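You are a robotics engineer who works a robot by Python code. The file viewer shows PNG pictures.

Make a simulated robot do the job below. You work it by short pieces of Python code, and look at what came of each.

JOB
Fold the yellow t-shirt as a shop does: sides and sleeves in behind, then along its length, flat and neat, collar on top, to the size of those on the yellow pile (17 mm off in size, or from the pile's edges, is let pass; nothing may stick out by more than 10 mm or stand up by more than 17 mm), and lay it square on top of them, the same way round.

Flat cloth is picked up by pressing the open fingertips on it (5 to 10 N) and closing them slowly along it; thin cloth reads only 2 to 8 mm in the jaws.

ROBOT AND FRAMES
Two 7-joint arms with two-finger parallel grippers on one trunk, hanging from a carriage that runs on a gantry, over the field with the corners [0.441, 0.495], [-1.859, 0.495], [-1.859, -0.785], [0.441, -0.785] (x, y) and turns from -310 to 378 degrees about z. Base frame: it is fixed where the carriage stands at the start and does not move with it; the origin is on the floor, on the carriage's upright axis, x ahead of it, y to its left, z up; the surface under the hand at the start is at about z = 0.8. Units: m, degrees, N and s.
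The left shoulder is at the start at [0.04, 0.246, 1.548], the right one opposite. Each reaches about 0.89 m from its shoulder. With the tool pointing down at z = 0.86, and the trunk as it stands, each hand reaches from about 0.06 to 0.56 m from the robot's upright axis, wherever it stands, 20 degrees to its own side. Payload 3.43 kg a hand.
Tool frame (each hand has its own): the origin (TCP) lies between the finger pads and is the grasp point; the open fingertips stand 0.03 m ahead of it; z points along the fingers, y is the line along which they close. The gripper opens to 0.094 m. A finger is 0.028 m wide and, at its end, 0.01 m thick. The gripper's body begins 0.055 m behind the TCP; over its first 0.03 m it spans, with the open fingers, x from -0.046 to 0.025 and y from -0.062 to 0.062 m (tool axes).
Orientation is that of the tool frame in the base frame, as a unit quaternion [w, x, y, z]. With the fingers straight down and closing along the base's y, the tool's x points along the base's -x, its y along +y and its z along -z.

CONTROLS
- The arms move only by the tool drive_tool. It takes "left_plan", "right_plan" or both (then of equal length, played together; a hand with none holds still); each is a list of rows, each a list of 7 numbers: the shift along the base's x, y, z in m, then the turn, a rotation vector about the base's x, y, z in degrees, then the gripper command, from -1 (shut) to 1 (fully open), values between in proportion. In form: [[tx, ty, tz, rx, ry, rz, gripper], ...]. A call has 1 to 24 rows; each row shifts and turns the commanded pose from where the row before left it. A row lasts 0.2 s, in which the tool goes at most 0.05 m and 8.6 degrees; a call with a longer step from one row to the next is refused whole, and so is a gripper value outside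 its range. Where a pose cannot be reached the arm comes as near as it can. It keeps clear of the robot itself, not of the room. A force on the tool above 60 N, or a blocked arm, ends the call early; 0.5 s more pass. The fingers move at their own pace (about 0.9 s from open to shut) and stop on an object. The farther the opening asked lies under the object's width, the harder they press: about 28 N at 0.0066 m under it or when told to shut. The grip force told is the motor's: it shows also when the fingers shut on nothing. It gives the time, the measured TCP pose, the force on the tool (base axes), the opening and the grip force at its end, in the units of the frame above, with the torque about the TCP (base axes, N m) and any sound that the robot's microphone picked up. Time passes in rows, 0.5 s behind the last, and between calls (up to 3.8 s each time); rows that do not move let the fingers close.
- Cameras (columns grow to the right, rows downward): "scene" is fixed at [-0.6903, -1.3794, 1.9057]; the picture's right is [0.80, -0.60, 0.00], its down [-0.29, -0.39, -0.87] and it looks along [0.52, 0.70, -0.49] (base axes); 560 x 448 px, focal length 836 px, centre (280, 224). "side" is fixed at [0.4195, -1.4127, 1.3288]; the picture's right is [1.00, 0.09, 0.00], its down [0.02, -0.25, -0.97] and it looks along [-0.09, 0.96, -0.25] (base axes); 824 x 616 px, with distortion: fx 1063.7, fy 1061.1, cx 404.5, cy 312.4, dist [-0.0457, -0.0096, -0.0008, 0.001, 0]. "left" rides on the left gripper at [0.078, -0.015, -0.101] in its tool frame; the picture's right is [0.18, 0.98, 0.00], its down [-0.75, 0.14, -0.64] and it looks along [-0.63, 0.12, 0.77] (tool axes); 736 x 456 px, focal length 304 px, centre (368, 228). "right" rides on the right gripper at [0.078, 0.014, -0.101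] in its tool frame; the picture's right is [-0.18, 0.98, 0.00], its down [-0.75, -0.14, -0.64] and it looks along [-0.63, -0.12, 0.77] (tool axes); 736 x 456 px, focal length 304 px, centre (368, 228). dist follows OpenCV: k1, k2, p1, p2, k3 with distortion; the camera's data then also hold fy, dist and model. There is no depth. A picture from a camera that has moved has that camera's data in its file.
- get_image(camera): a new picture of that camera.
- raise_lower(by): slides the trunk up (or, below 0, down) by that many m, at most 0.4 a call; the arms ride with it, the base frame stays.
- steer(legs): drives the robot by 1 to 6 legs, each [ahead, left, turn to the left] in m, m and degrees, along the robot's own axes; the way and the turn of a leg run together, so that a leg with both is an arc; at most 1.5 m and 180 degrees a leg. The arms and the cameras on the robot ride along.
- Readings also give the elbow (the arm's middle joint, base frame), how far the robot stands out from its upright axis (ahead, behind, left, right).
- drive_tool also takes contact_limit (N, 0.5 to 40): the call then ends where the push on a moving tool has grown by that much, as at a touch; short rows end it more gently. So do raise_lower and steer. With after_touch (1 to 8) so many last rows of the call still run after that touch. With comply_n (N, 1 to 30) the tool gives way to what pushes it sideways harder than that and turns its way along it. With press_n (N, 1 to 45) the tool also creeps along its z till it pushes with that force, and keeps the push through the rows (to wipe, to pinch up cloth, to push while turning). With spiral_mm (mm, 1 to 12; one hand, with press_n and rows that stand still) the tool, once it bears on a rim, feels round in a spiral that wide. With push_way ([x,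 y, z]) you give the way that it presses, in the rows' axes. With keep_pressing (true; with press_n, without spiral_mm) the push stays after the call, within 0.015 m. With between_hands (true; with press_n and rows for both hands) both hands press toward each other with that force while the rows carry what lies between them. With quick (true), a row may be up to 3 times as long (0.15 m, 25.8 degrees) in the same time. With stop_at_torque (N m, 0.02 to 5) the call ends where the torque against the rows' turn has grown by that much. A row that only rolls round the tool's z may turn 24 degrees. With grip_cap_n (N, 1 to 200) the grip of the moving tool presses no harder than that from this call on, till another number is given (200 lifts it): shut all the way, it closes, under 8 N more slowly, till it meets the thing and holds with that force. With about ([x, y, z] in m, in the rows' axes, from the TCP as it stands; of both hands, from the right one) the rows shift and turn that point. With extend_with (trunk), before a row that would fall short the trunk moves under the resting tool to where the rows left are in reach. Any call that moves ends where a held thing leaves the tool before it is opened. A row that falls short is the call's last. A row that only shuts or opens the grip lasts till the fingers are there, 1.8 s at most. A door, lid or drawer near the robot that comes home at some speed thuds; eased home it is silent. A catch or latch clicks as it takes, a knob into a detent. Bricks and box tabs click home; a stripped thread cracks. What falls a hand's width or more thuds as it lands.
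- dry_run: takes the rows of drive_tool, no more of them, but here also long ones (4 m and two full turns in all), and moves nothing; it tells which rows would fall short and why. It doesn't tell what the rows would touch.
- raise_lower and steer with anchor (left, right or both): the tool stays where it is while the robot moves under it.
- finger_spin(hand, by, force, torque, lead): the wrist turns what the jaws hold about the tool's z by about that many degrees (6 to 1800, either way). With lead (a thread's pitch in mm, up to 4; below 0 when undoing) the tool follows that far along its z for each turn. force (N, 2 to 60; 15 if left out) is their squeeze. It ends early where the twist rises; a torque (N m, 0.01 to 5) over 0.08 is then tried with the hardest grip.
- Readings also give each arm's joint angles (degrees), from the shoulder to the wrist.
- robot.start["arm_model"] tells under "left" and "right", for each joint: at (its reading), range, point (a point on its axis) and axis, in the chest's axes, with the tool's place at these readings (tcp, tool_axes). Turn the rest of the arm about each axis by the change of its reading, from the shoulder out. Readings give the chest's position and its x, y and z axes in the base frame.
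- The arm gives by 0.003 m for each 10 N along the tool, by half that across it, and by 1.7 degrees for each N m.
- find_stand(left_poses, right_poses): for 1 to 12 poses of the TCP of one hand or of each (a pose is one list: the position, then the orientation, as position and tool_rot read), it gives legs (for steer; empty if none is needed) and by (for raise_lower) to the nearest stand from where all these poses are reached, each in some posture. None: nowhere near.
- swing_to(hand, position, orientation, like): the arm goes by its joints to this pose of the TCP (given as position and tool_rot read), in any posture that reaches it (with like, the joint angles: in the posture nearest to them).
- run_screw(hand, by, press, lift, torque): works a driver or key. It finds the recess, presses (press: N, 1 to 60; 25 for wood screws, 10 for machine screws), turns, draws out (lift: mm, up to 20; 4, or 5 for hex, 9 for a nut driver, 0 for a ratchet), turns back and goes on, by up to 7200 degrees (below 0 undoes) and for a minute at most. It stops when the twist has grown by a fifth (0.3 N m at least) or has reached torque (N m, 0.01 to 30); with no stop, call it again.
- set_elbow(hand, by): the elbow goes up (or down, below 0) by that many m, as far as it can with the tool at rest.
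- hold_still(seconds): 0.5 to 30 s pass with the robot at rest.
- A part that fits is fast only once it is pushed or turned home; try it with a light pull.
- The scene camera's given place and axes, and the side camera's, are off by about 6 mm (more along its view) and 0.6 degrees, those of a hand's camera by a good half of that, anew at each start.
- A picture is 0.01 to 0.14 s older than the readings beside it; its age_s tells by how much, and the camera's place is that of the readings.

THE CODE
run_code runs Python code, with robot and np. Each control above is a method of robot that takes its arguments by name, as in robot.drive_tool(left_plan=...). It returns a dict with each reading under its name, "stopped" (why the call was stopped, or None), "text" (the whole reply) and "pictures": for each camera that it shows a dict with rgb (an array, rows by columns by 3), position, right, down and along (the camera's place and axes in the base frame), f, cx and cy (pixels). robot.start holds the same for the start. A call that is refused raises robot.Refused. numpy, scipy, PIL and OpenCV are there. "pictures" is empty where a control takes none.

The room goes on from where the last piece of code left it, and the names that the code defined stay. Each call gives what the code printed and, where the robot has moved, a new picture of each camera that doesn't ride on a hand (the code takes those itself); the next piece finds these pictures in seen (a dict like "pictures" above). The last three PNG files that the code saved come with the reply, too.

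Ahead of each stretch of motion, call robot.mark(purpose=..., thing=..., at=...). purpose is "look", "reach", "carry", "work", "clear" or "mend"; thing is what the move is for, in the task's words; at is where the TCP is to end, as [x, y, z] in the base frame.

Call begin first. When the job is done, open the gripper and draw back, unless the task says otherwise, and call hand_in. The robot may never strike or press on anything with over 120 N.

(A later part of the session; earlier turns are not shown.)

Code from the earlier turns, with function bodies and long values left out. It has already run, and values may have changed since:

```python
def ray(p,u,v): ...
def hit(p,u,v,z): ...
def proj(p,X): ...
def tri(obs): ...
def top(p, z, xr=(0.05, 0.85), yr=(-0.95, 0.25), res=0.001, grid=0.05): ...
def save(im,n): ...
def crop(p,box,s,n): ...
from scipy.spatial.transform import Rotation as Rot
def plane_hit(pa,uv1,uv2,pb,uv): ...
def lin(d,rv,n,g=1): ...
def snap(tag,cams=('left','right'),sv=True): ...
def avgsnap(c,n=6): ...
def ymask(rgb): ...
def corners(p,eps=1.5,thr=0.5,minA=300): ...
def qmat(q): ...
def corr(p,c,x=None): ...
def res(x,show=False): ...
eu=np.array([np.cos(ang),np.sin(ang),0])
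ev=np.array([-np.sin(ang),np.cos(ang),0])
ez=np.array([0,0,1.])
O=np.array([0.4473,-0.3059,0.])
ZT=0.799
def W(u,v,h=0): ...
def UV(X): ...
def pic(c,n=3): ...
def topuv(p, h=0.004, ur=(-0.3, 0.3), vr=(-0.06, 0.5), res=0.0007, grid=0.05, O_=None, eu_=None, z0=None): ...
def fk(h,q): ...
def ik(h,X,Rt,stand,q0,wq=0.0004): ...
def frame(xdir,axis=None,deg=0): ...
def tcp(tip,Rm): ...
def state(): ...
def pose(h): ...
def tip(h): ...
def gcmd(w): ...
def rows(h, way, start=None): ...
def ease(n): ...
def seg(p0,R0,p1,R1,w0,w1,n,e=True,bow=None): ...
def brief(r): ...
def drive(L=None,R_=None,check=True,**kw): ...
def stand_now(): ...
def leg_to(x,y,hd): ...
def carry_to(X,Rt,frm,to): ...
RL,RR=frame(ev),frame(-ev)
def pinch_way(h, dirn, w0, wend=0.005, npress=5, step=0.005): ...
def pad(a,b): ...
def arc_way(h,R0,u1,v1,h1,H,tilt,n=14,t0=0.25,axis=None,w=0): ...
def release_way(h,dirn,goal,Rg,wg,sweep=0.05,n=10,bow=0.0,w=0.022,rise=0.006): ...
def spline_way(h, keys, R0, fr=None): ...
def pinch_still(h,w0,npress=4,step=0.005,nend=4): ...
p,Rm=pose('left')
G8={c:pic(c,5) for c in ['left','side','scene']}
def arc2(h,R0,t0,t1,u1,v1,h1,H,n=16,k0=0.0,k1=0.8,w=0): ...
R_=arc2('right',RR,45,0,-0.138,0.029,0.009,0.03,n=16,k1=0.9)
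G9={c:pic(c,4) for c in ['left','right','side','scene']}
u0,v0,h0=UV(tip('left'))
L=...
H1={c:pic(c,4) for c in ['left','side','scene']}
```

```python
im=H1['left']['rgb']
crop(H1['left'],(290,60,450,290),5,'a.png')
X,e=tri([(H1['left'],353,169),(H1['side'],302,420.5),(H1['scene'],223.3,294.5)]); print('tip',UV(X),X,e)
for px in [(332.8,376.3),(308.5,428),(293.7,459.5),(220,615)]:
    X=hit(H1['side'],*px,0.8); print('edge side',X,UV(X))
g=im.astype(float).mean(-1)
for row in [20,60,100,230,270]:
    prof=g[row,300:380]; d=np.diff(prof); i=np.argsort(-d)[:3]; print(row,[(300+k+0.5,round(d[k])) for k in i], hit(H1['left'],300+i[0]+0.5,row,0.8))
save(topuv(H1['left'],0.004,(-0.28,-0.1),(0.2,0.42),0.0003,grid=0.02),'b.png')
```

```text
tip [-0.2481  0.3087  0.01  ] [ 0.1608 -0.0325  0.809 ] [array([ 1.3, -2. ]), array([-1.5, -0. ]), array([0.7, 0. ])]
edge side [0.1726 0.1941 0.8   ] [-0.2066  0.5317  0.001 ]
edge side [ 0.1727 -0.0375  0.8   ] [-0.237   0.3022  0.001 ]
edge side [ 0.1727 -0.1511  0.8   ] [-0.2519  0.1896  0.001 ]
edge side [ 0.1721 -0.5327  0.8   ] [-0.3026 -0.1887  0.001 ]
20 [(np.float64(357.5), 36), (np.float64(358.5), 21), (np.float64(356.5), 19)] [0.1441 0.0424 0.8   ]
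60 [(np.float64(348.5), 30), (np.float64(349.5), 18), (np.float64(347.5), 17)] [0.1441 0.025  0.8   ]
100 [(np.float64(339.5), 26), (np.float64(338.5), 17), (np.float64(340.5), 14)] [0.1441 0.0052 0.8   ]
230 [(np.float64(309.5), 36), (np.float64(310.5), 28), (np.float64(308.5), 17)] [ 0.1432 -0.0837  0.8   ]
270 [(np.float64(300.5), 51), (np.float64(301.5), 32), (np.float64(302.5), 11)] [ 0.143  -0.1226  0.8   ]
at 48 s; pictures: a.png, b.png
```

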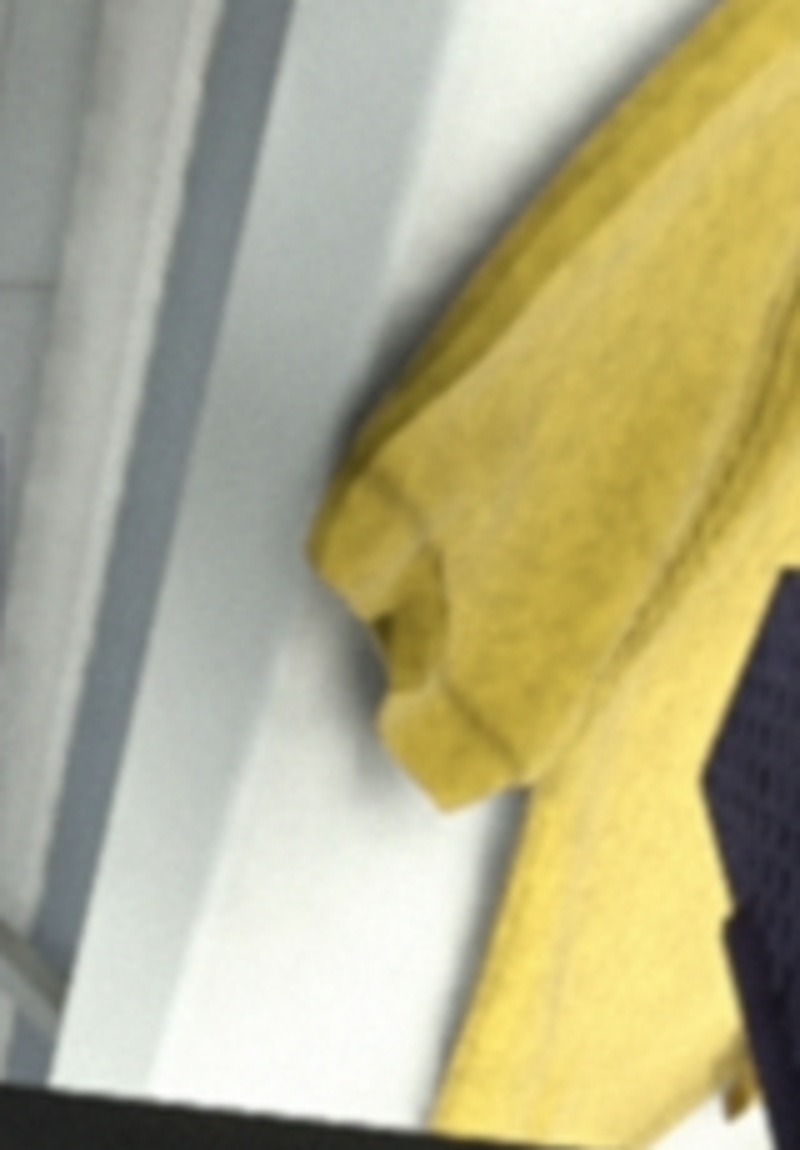

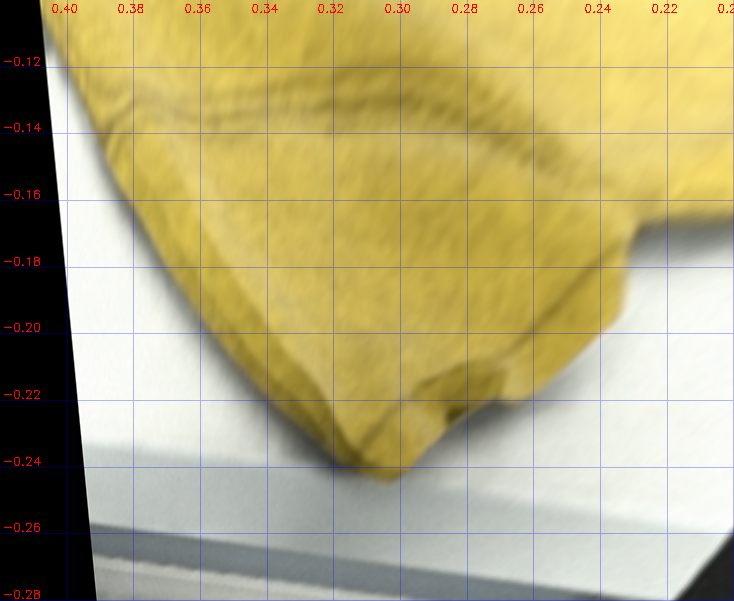

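```python
u0,v0,h0=UV(tip('left')); c=0.7071
def ctr(pu,ph,w): return pu+c*w/2,ph+c*w/2
keys=[(0,u0,v0,h0,-45,0.075)]
for i,pu,ph,w in [(2,-0.280,-0.004,0.060),(4,-0.257,-0.011,0.046),(6,-0.2395,0.003,0.036),(7,-0.2395,0.003,0.028),(8,-0.2395,0.003,0.02),(9,-0.2395,0.003,0.012),(10,-0.2395,0.003,0.003)]:
    cu,ch=ctr(pu,ph,w); keys.append((i,cu,0.311 if i>2 else 0.317,ch,-45,w))
L=spline_way('left',keys,RL); L[-1]=(L[-1][0],L[-1][1],0); L.append(L[-1])
robot.mark(purpose="reach",thing="yellow t-shirt: tip of the near sleeve",at=list(map(float,L[-1][0])))
drive(L,None)
H2={c:pic(c,4) for c in ['left','side','scene']}
crop(H2['left'],(230,40,530,280),4,'a.png')
crop(H2['side'],(250,370,390,460),10,'b.png')
```

```text
t 50.5 stopped None
  left tip uvh [-0.2382  0.3113  0.0048] tcp [0.1492, -0.0314, 0.825] F [1.5, -0.2, 4.1] open 0.0036 grip 8.2 q [-32.9, -3.8, -69.3, 23.1, 70.6, 13.0, -31.7]
  right tip uvh [-0.1384  0.0295  0.0092] tcp [0.3063, -0.2948, 0.8382] F [0.5, 1.7, 0.7] open 0.0021 grip 27.7 q [-22.9, 34.2, -58.8, 93.4, 6.0, -53.0, -30.1]
  stand [0.231, -0.1403, 7.5] [0.2358, -0.1354, 1.5479]
  > left joints allow a turn about the tool's z of: [20.0, -210.0]
at 51 s; pictures: scene, side, a.png, b.png
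```

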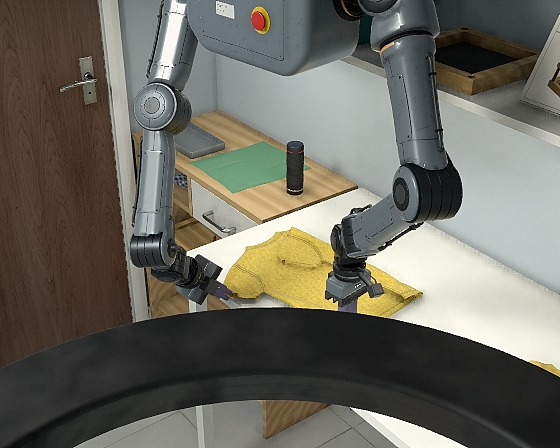

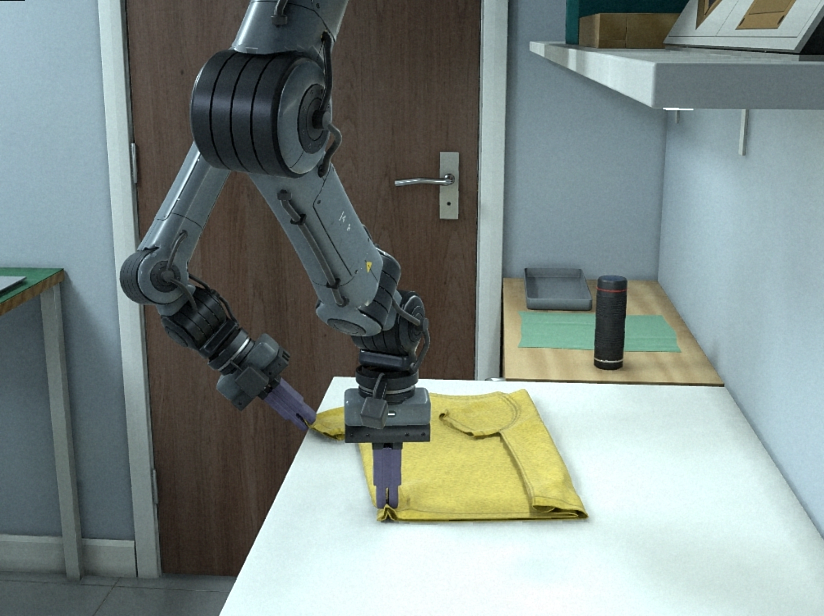

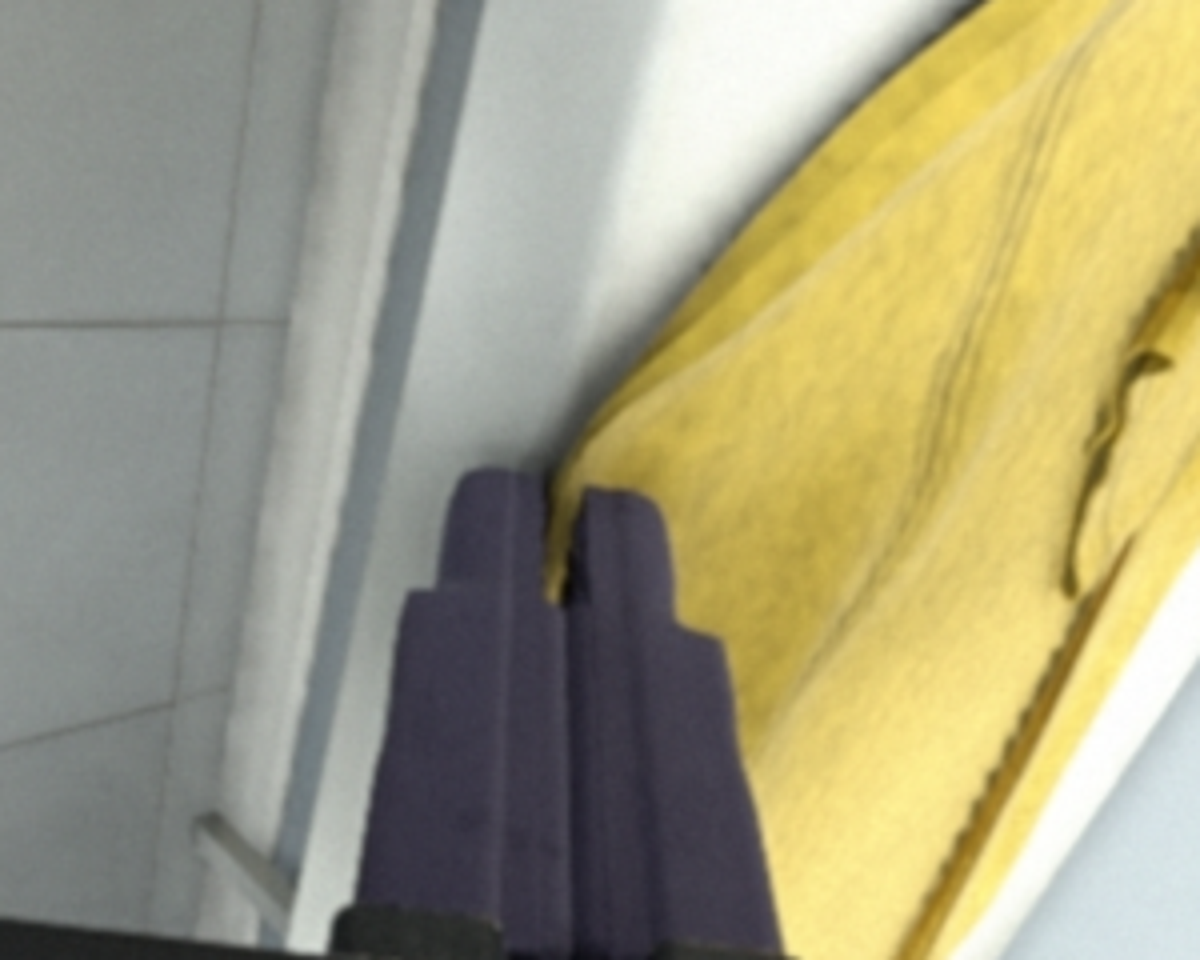

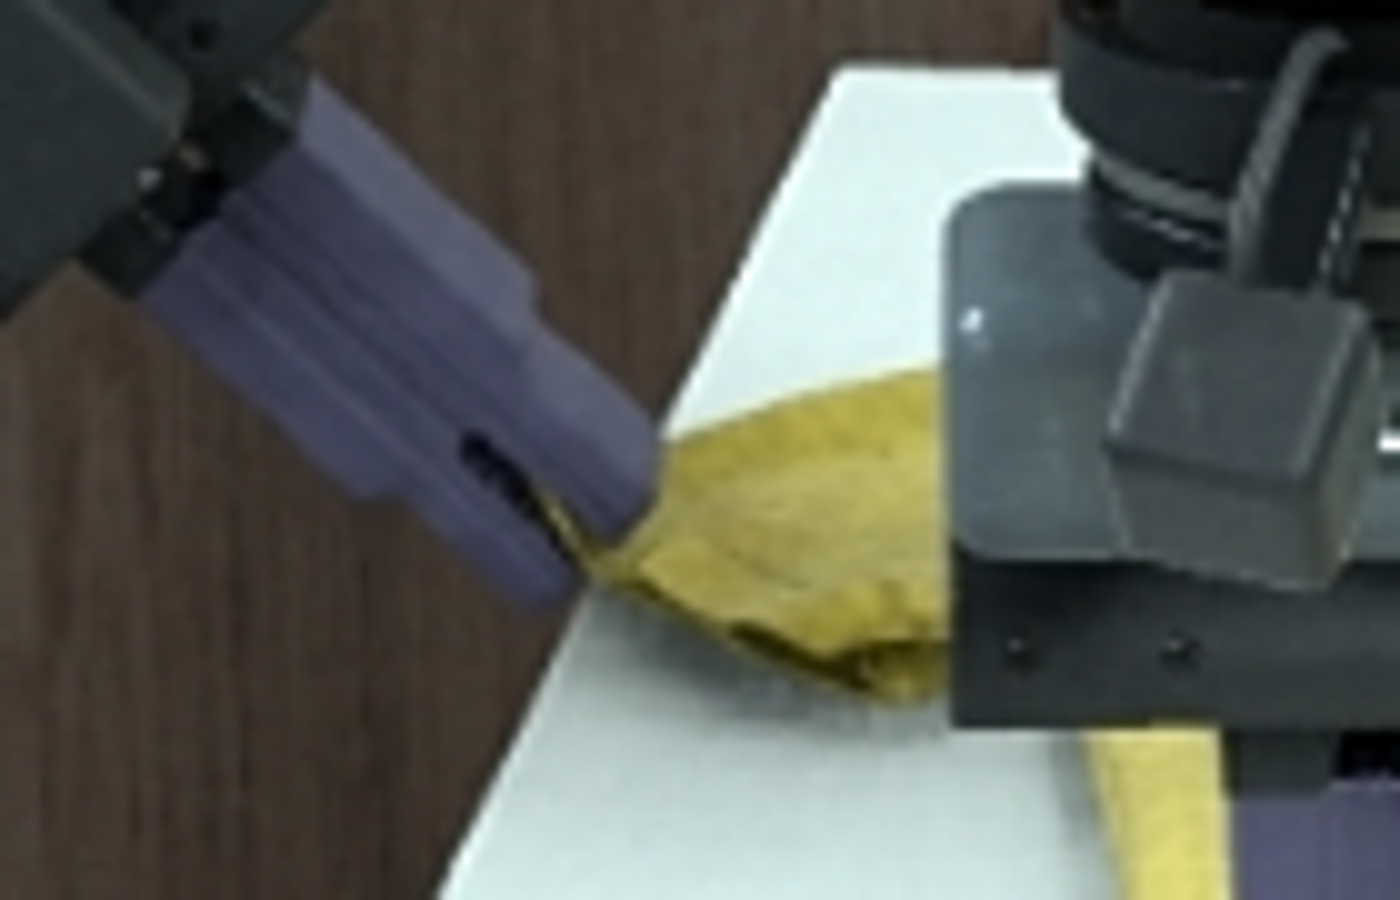

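```python
L=arc2('left',RL,-45,45,0.048,0.322,0.028,0.085,n=20,k0=0.03,k1=1.0)
R_=arc2('right',RR,0,45,-0.058,0.030,0.018,0.018,n=20,k0=0.25,k1=1.0)
print(np.abs(np.array(rows('left',L))).max(0))
robot.mark(purpose="work",thing="yellow t-shirt: fold near side and sleeve in",at=list(map(float,L[-1][0])))
drive(L,R_)
H3={c:pic(c,4) for c in ['left','right','side','scene']}
save(np.vstack([H3['left']['rgb'],H3['right']['rgb']]),'a.png')
crop(H3['side'],(290,340,690,560),4,'b.png')
save(np.hstack([topuv(H3['side'],0.008,(-0.2,0.2)),topuv(H3['scene'],0.008,(-0.2,0.2))]),'c.png')
```

```text
[0.032  0.0053 0.0137 0.9584 7.2307 0.2285 1.    ]
t 55.1 stopped None
  left tip uvh [0.048  0.3219 0.0273] tcp [0.4737, 0.0222, 0.8474] F [1.8, 0.9, 2.5] open 0.003 grip 6.2 q [10.6, -8.7, -5.8, 40.7, -2.0, -97.1, -77.4]
  right tip uvh [-0.0581  0.0297  0.0179] tcp [0.4069, -0.2813, 0.8381] F [-0.6, 1.5, -1.2] open 0.0018 grip 28.2 q [-2.4, -3.3, 4.3, 50.9, -57.2, -96.3, -33.7]
  stand [0.231, -0.1403, 7.5] [0.2359, -0.1355, 1.5475]
  > left joints allow a turn about the tool's z of: [130.0, -50.0]
  > right joints allow a turn about the tool's z of: [290.0, -180.0]
at 55 s; pictures: scene, side, a.png, b.png, c.png
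```

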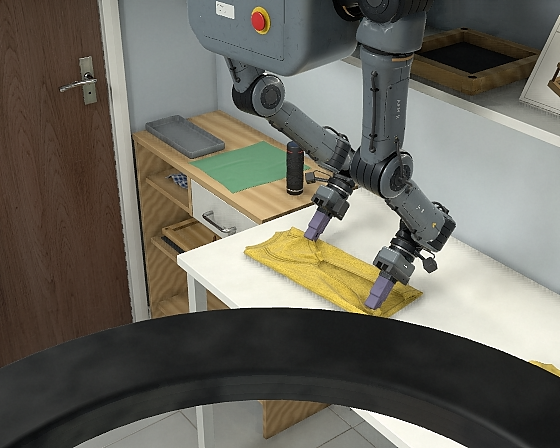

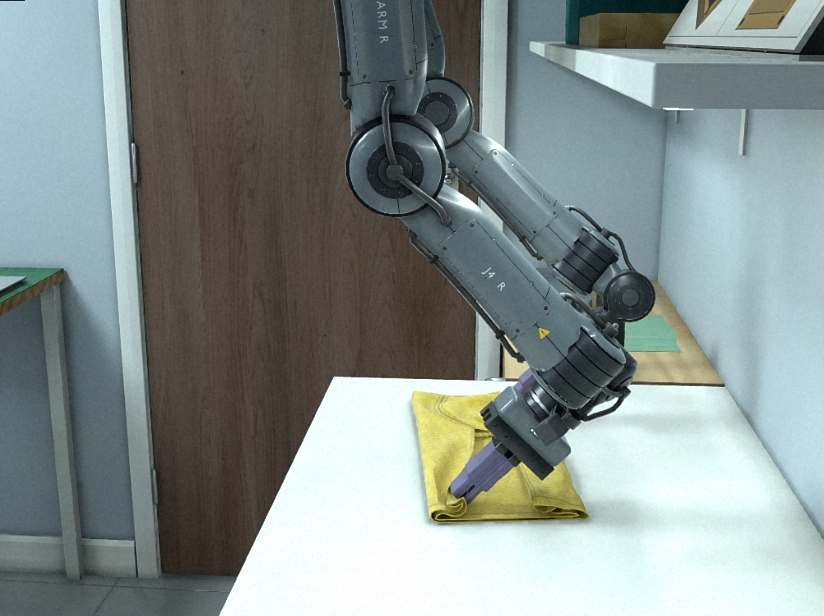

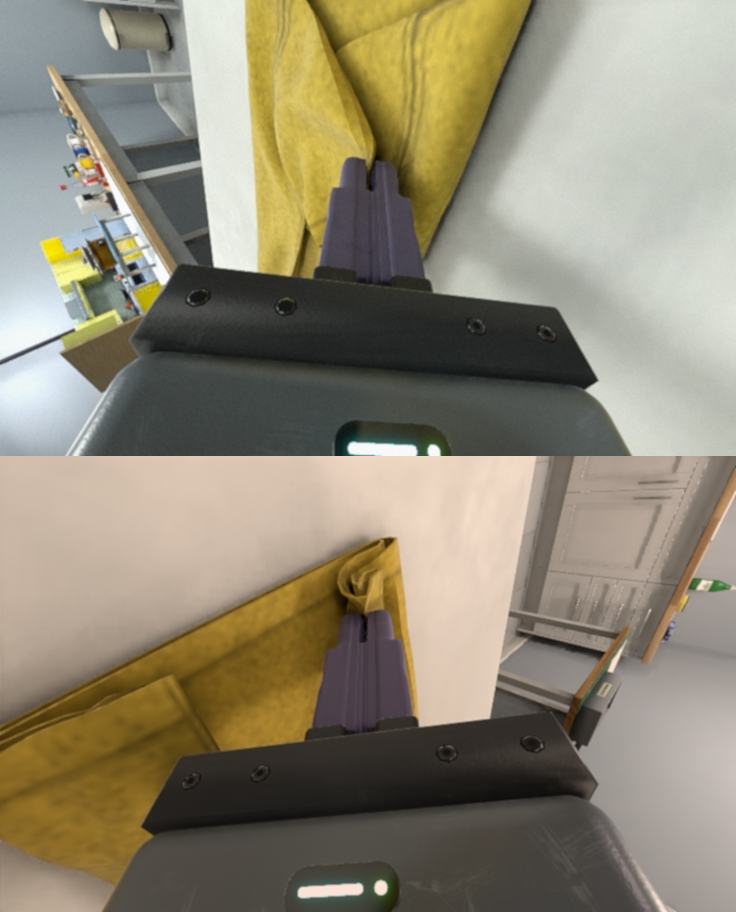

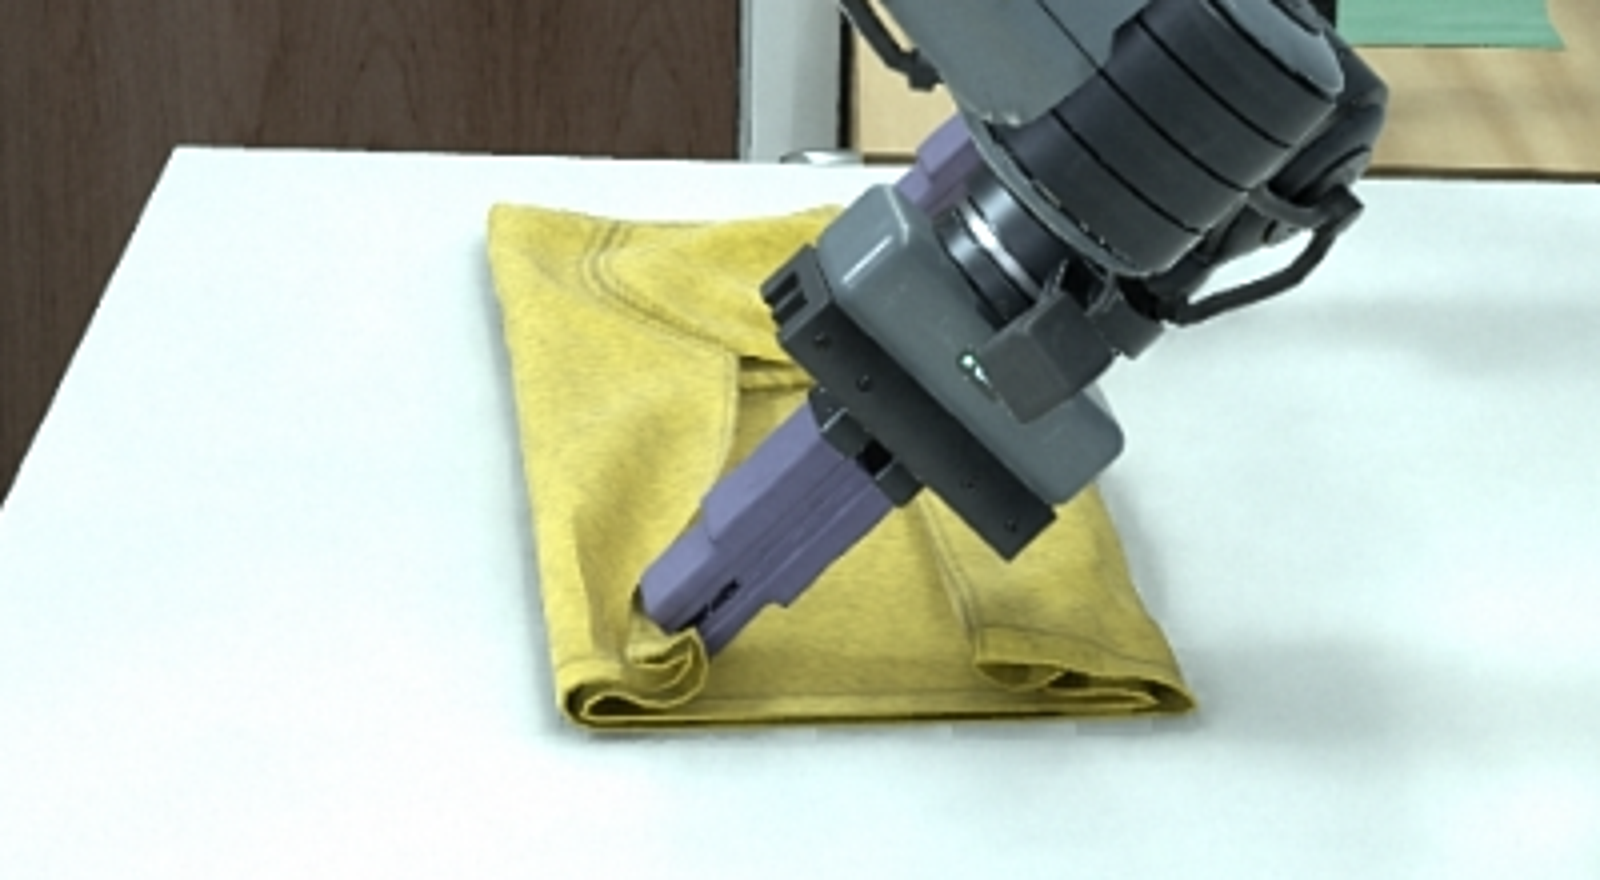

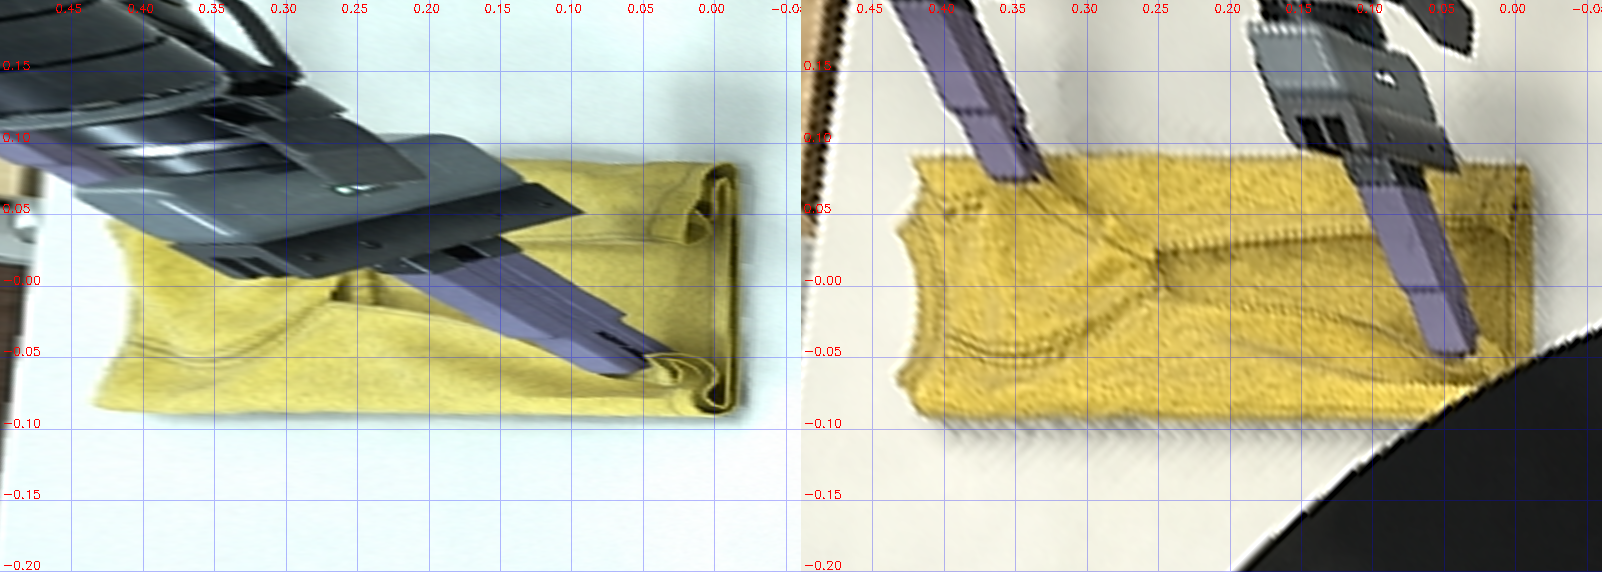

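```python
u0,v0,h0=UV(tip('left'))
L=spline_way('left',[(0,u0,v0,h0,45,0),(1,u0,v0,h0+0.001,45,0.013),(2,u0+0.001,v0,h0+0.003,45,0.018),(3,u0+0.004,v0,h0+0.005,45,0.02),(6,u0+0.032,v0,h0+0.016,42,0.022),(10,u0+0.035,0.328,0.07,24,0.04),(17,-0.005,0.345,0.09,0,0.094)],RL)
u0,v0,h0=UV(tip('right'))
R_=spline_way('right',[(0,u0,v0,h0,45,0),(1,u0,v0,h0+0.002,43,0.013),(2,u0,v0,0.0215,37,0.021),(4,u0,v0-0.001,0.0215,21,0.03),(6,u0+0.001,v0-0.003,0.019,6,0.034),(7,u0+0.005,v0-0.004,0.017,0,0.034),(12,-0.002,v0-0.004,0.0165,0,0.030),(14,0.002,0.035,0.04,0,0.05),(17,-0.002,0.055,0.09,0,0.094)],RR)
print(np.abs(np.array(rows('left',L))).max(0),np.abs(np.array(rows('right',R_))).max(0))
robot.mark(purpose="clear",thing="yellow t-shirt: near side",at=list(map(float,L[-1][0])))
drive(L,R_)
H4={c:pic(c,4) for c in ['left','right','side','scene']}
save(np.vstack([H4['left']['rgb'],H4['right']['rgb']]),'a.png')
crop(H4['side'],(290,340,690,560),4,'b.png')
save(np.hstack([topuv(H4['side'],0.008,(-0.2,0.2)),topuv(H4['scene'],0.008,(-0.2,0.2))]),'c.png')
```

```text
[0.022  0.0017 0.0091 0.7154 5.3977 0.0688 1.    ] [0.013  0.0071 0.0187 1.0837 8.1765 0.0347 1.    ]
t 59.5 stopped None
  left tip uvh [-0.0048  0.3449  0.0901] tcp [0.3971, 0.0354, 0.9191] F [2.0, 0.7, -0.2] open 0.0939 grip 0.0 q [-30.0, 15.8, -28.9, 105.8, 7.0, -72.1, -64.4]
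  right tip uvh [-0.0028  0.0546  0.0898] tcp [0.4373, -0.2521, 0.9188] F [0.9, 2.5, -0.5] open 0.0936 grip 0.1 q [-19.3, 27.4, -38.1, 104.8, -24.5, -70.8, -21.6]
  stand [0.231, -0.1403, 7.5] [0.2358, -0.1355, 1.5481]
  > left joints allow a turn about the tool's z of: [250.0, -90.0]
  > right joints allow a turn about the tool's z of: [170.0, -250.0]
at 60 s; pictures: scene, side, a.png, b.png, c.png
```

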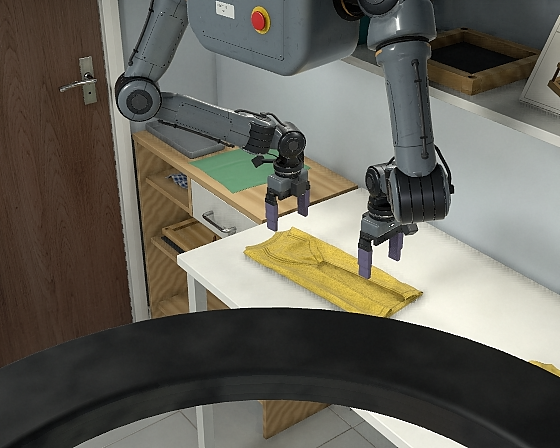

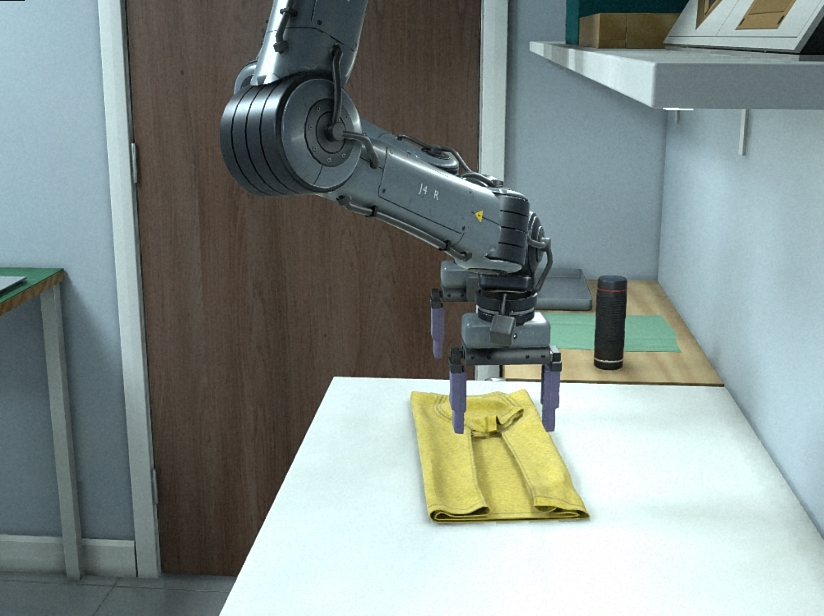

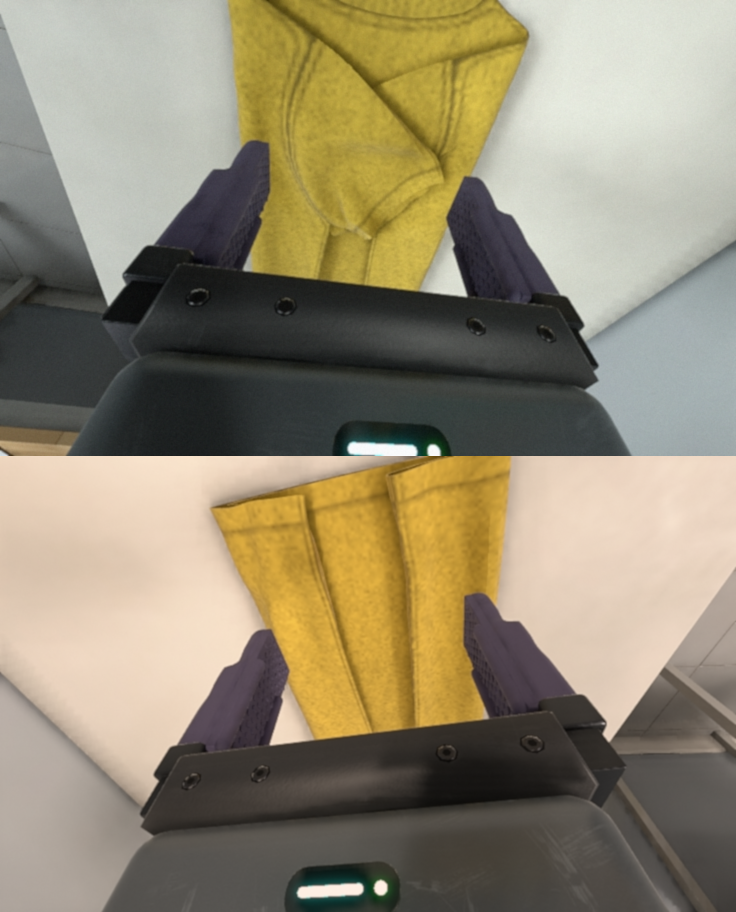

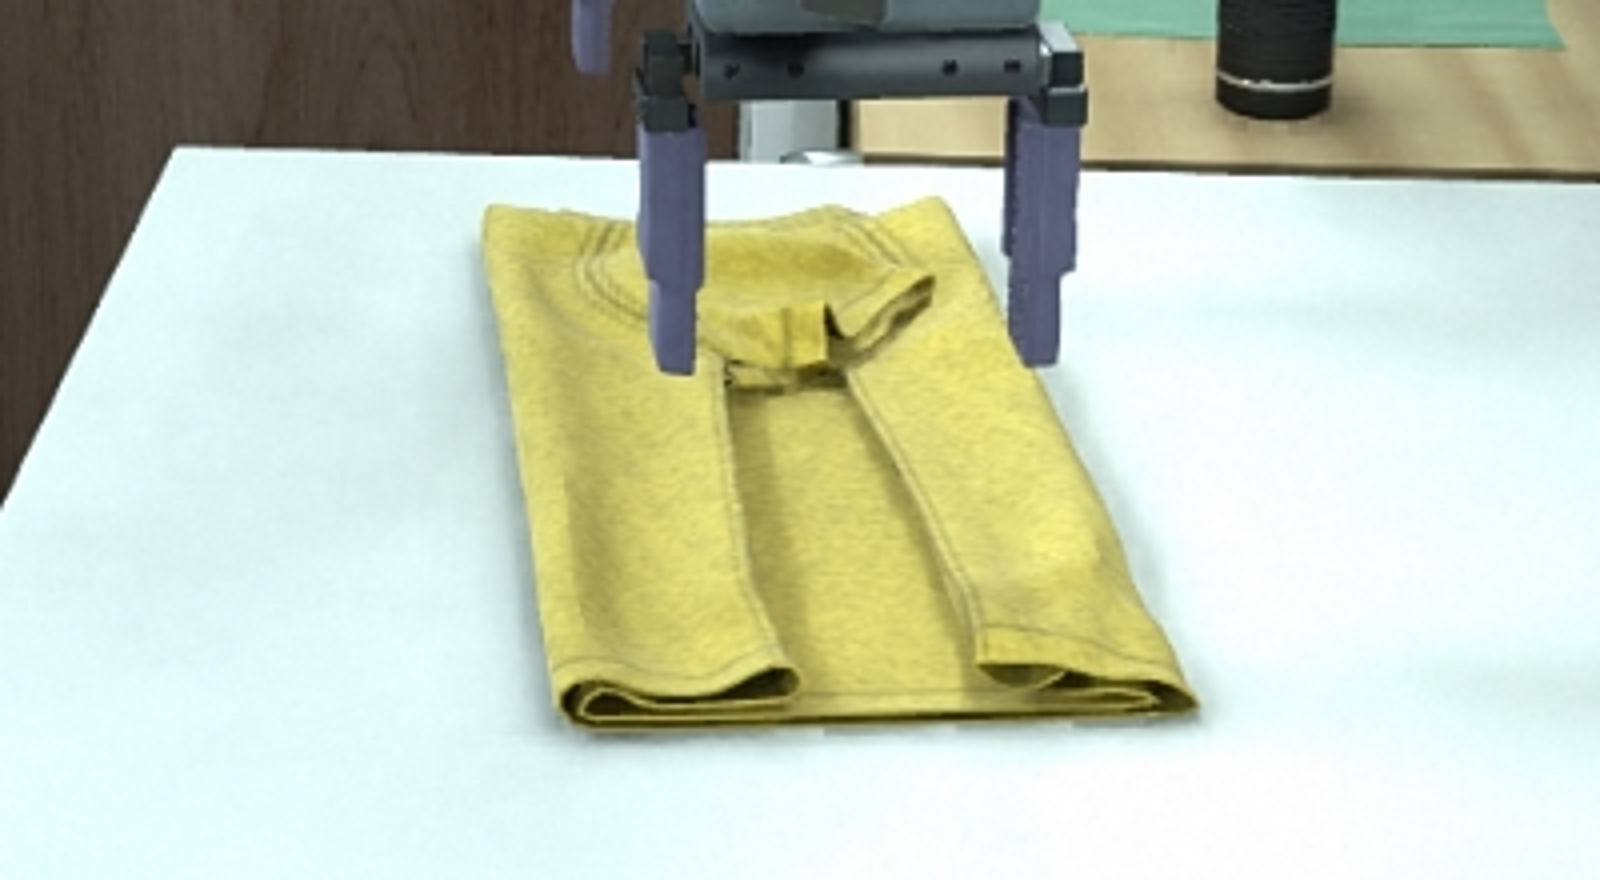

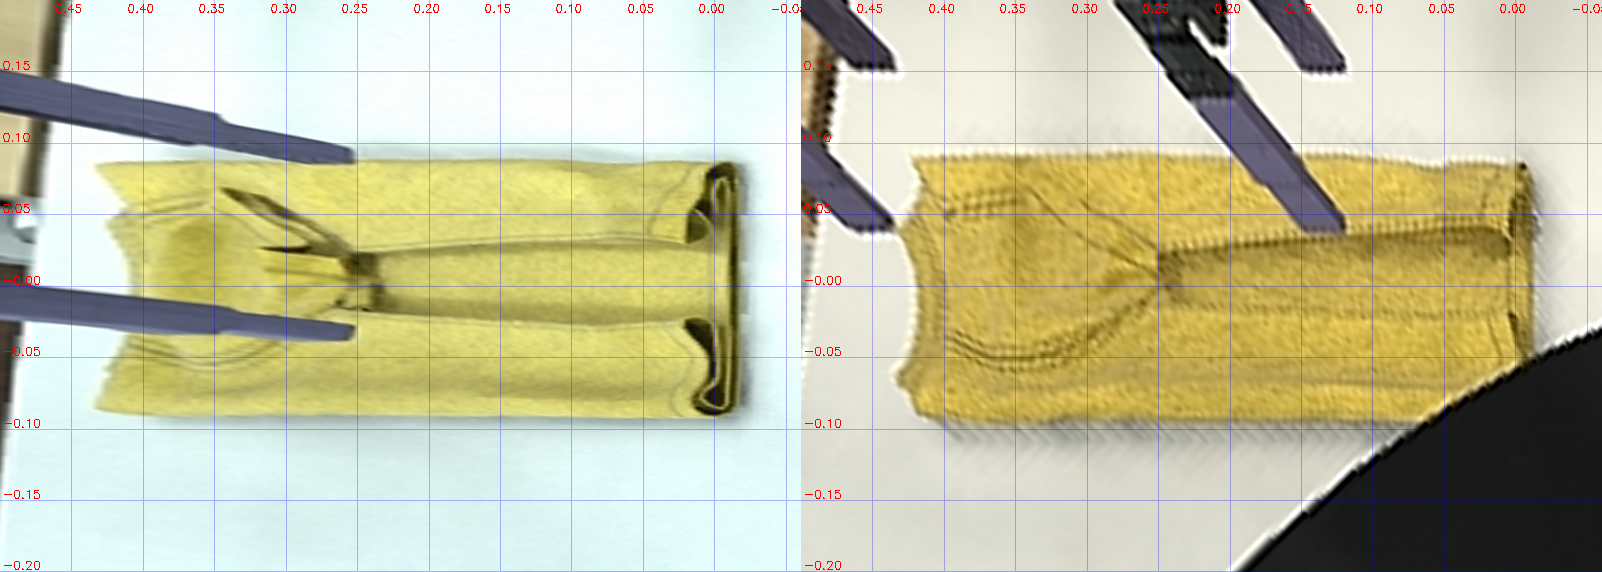

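```python
C0=W(-0.002,0.214,0); C1=np.array([0.343,-0.07,ZT]); TH=np.radians(180-97.55)
def strip_T(s):
    a=TH*np.clip(s/0.9,0,1); a=TH*(0.7*np.clip(s/0.9,0,1)+0.3*(1-np.cos(np.pi*np.clip(s/0.9,0,1)))/2)
    k=np.clip((s-0.45)/0.55,0,1); k=k*k*(3-2*k)
    C=C0+np.array([(C1-C0)[0]*k,(C1-C0)[1]*s,0])
    return C,Rot.from_rotvec(ez*a).as_matrix()
def turn_way(p0,R0,ss,w=0.094):
    out=[]
    for s in ss:
        C,Rz=strip_T(s); out.append((C+Rz@(p0-C0),Rz@R0,w))
    return out
pL=tcp(W(-0.004,0.345,0.012),RL); pR=tcp(W(-0.002,0.055,0.012),RR)
ss=np.linspace(0,1,19)[1:]
L=seg(*pose('left'),pL,RL,0.094,0.094,4)+turn_way(pL,RL,ss); R_=seg(*pose('right'),pR,RR,0.094,0.094,4)+turn_way(pR,RR,ss)
print(robot.dry_run(left_plan=rows('left',L),right_plan=rows('right',R_))['text'])
print(L[-1][0],R_[-1][0],np.abs(np.array(rows('left',L))).max(0))
for n,o in {'underarm top':[(H4['left'],370,238),(H4['side'],496,415.5)],'sleeve tip':[(H4['left'],443,180),(H4['side'],523,409)],'far shoulder':[(H4['left'],528,37),(H4['side'],525,389.3),(H4['scene'],292,227)],'hem far':[(H4['right'],212,51),(H4['side'],589.5,516)]}.items():
    X,e=tri(o); print(n,UV(X),e)
save(np.hstack([topuv(H4['left'],0.012,(-0.12,0.12),(0.18,0.46),0.0004),topuv(H4['right'],0.01,(-0.12,0.12),(-0.04,0.2),0.0004)]),'b.png')
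```

```text
every row is in reach
[ 0.212 -0.072  0.841] [ 0.502 -0.07   0.841] [0.0145 0.0104 0.0236 0.0032 0.0488 5.9501 1.    ]
underarm top [0.0164 0.2558 0.0309] [array([1.4, 0.5]), array([-0.9,  0.2])]
sleeve tip [0.0628 0.3134 0.0183] [array([1.2, 0.5]), array([-0.7,  0.3])]
far shoulder [0.0811 0.4125 0.0132] [array([ 1.7, -0.8]), array([-1. ,  0.4]), array([ 0.4, -0.2])]
hem far [ 0.0873 -0.0047  0.0043] [array([-2.7,  0.7]), array([-1.4,  0.6])]
at 60 s; pictures: scene, side, b.png
```

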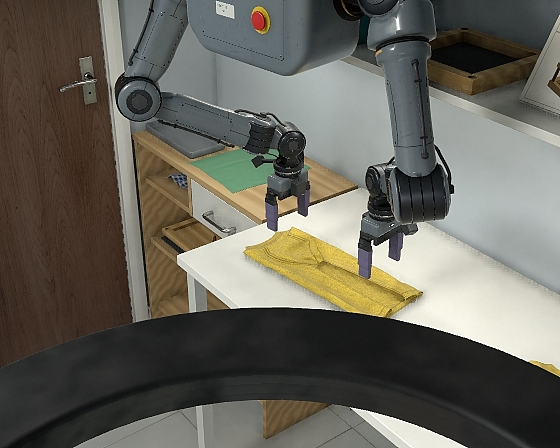

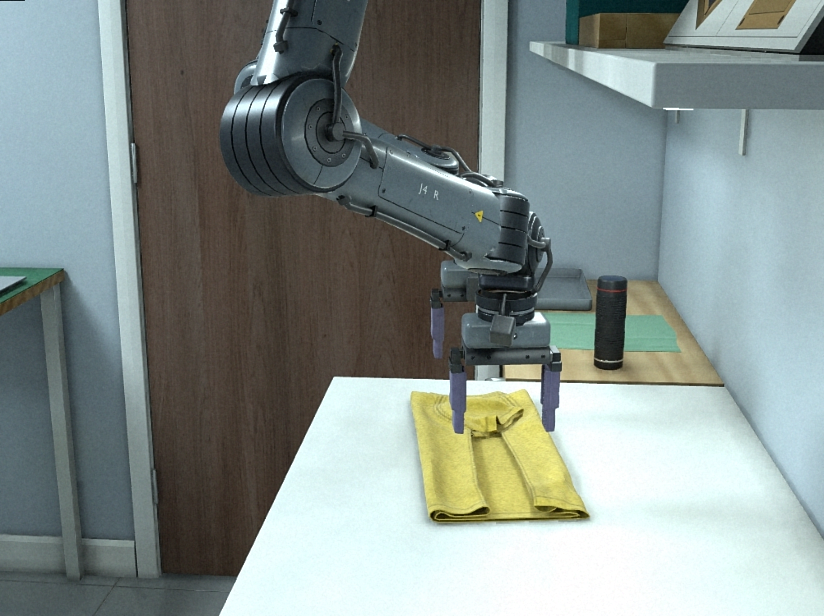

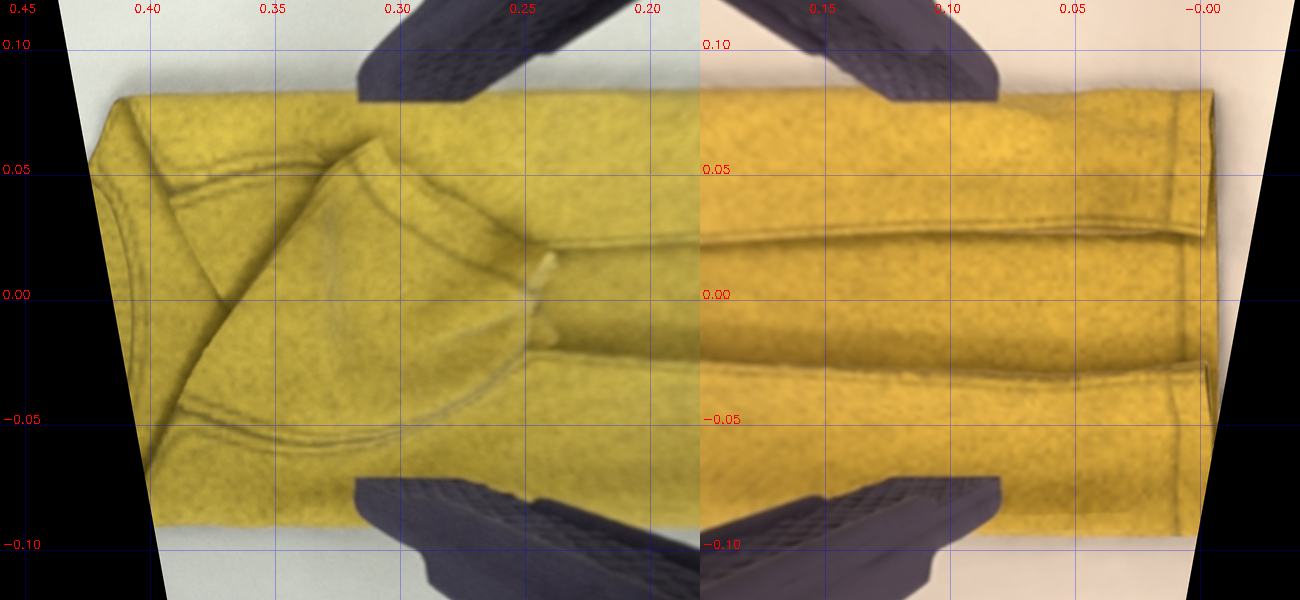

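```python
pL=tcp(W(-0.004,0.342,0.013),RL); pR=tcp(W(-0.002,0.055,0.010),RR)
robot.mark(purpose="reach",thing="yellow t-shirt: both ends of the strip",at=list(map(float,pL)))
drive(seg(*pose('left'),pL,RL,0.094,0.094,4),seg(*pose('right'),pR,RR,0.094,0.094,4))
pL,_=pose('left'); pR,_=pose('right')
ss=np.linspace(0,1,21)[1:]
WL=turn_way(pL,RL,ss); WR=turn_way(pR,RR,ss)
robot.mark(purpose="work",thing="yellow t-shirt: turn the strip, collar to the table's front edge",at=list(map(float,WL[-1][0])))
drive([(pL,RL,0.094)]*5+WL[:5],[(pR,RR,0.094)]*5+WR[:5],check=False,press_n=5,keep_pressing=True)
H5={c:pic(c,3) for c in ['left','right','side','scene']}
save(np.vstack([H5['left']['rgb'],H5['right']['rgb']]),'a.png')
crop(H5['side'],(290,340,690,560),4,'b.png')
C,Rz=strip_T(ss[4]); O2=C+Rz@(O+ZT*ez-C0); e2=Rz@eu
save(np.hstack([topuv(H5['side'],0.008,(-0.2,0.2),O_=O2,eu_=e2),topuv(H5['scene'],0.008,(-0.2,0.2),O_=O2,eu_=e2)]),'c.png')
```

```text
t 60.8 stopped None
  left tip uvh [-0.0039  0.3409  0.0126] tcp [0.3986, 0.0315, 0.8416] F [-0.1, 0.3, 1.8] open 0.0939 grip 0.0 q [-24.5, 11.8, -29.1, 88.3, 4.7, -61.3, -63.4]
  right tip uvh [-0.002   0.0555  0.0099] tcp [0.4379, -0.2512, 0.8389] F [1.3, 2.0, -0.6] open 0.0936 grip 0.0 q [-11.5, 25.5, -47.8, 87.1, -15.2, -59.3, -24.2]
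  stand [0.231, -0.1403, 7.5] [0.2357, -0.1355, 1.5482]
  > left joints allow a turn about the tool's z of: [240.0, -70.0]
  > right joints allow a turn about the tool's z of: [130.0, -240.0]
t 63.5 stopped None
  left tip uvh [-0.0472  0.3384  0.0072] tcp [0.356, 0.0233, 0.8362] F [1.6, 1.8, 2.0] open 0.0939 grip 0.3 q [-31.2, 8.2, -26.9, 89.1, 13.6, -57.0, -53.8]
  right tip uvh [0.0552 0.0714 0.006 ] tcp [0.4928, -0.2279, 0.835] F [-0.7, -0.7, 4.5] open 0.0936 grip 0.2 q [-1.0, 22.3, -50.1, 79.3, -26.5, -58.5, -34.8]
  stand [0.231, -0.1403, 7.5] [0.2359, -0.1355, 1.5482]
  > left joints allow a turn about the tool's z of: [260.0, -50.0]
  > right joints allow a turn about the tool's z of: [150.0, -220.0]
at 63 s; pictures: scene, side, a.png, b.png, c.png
```

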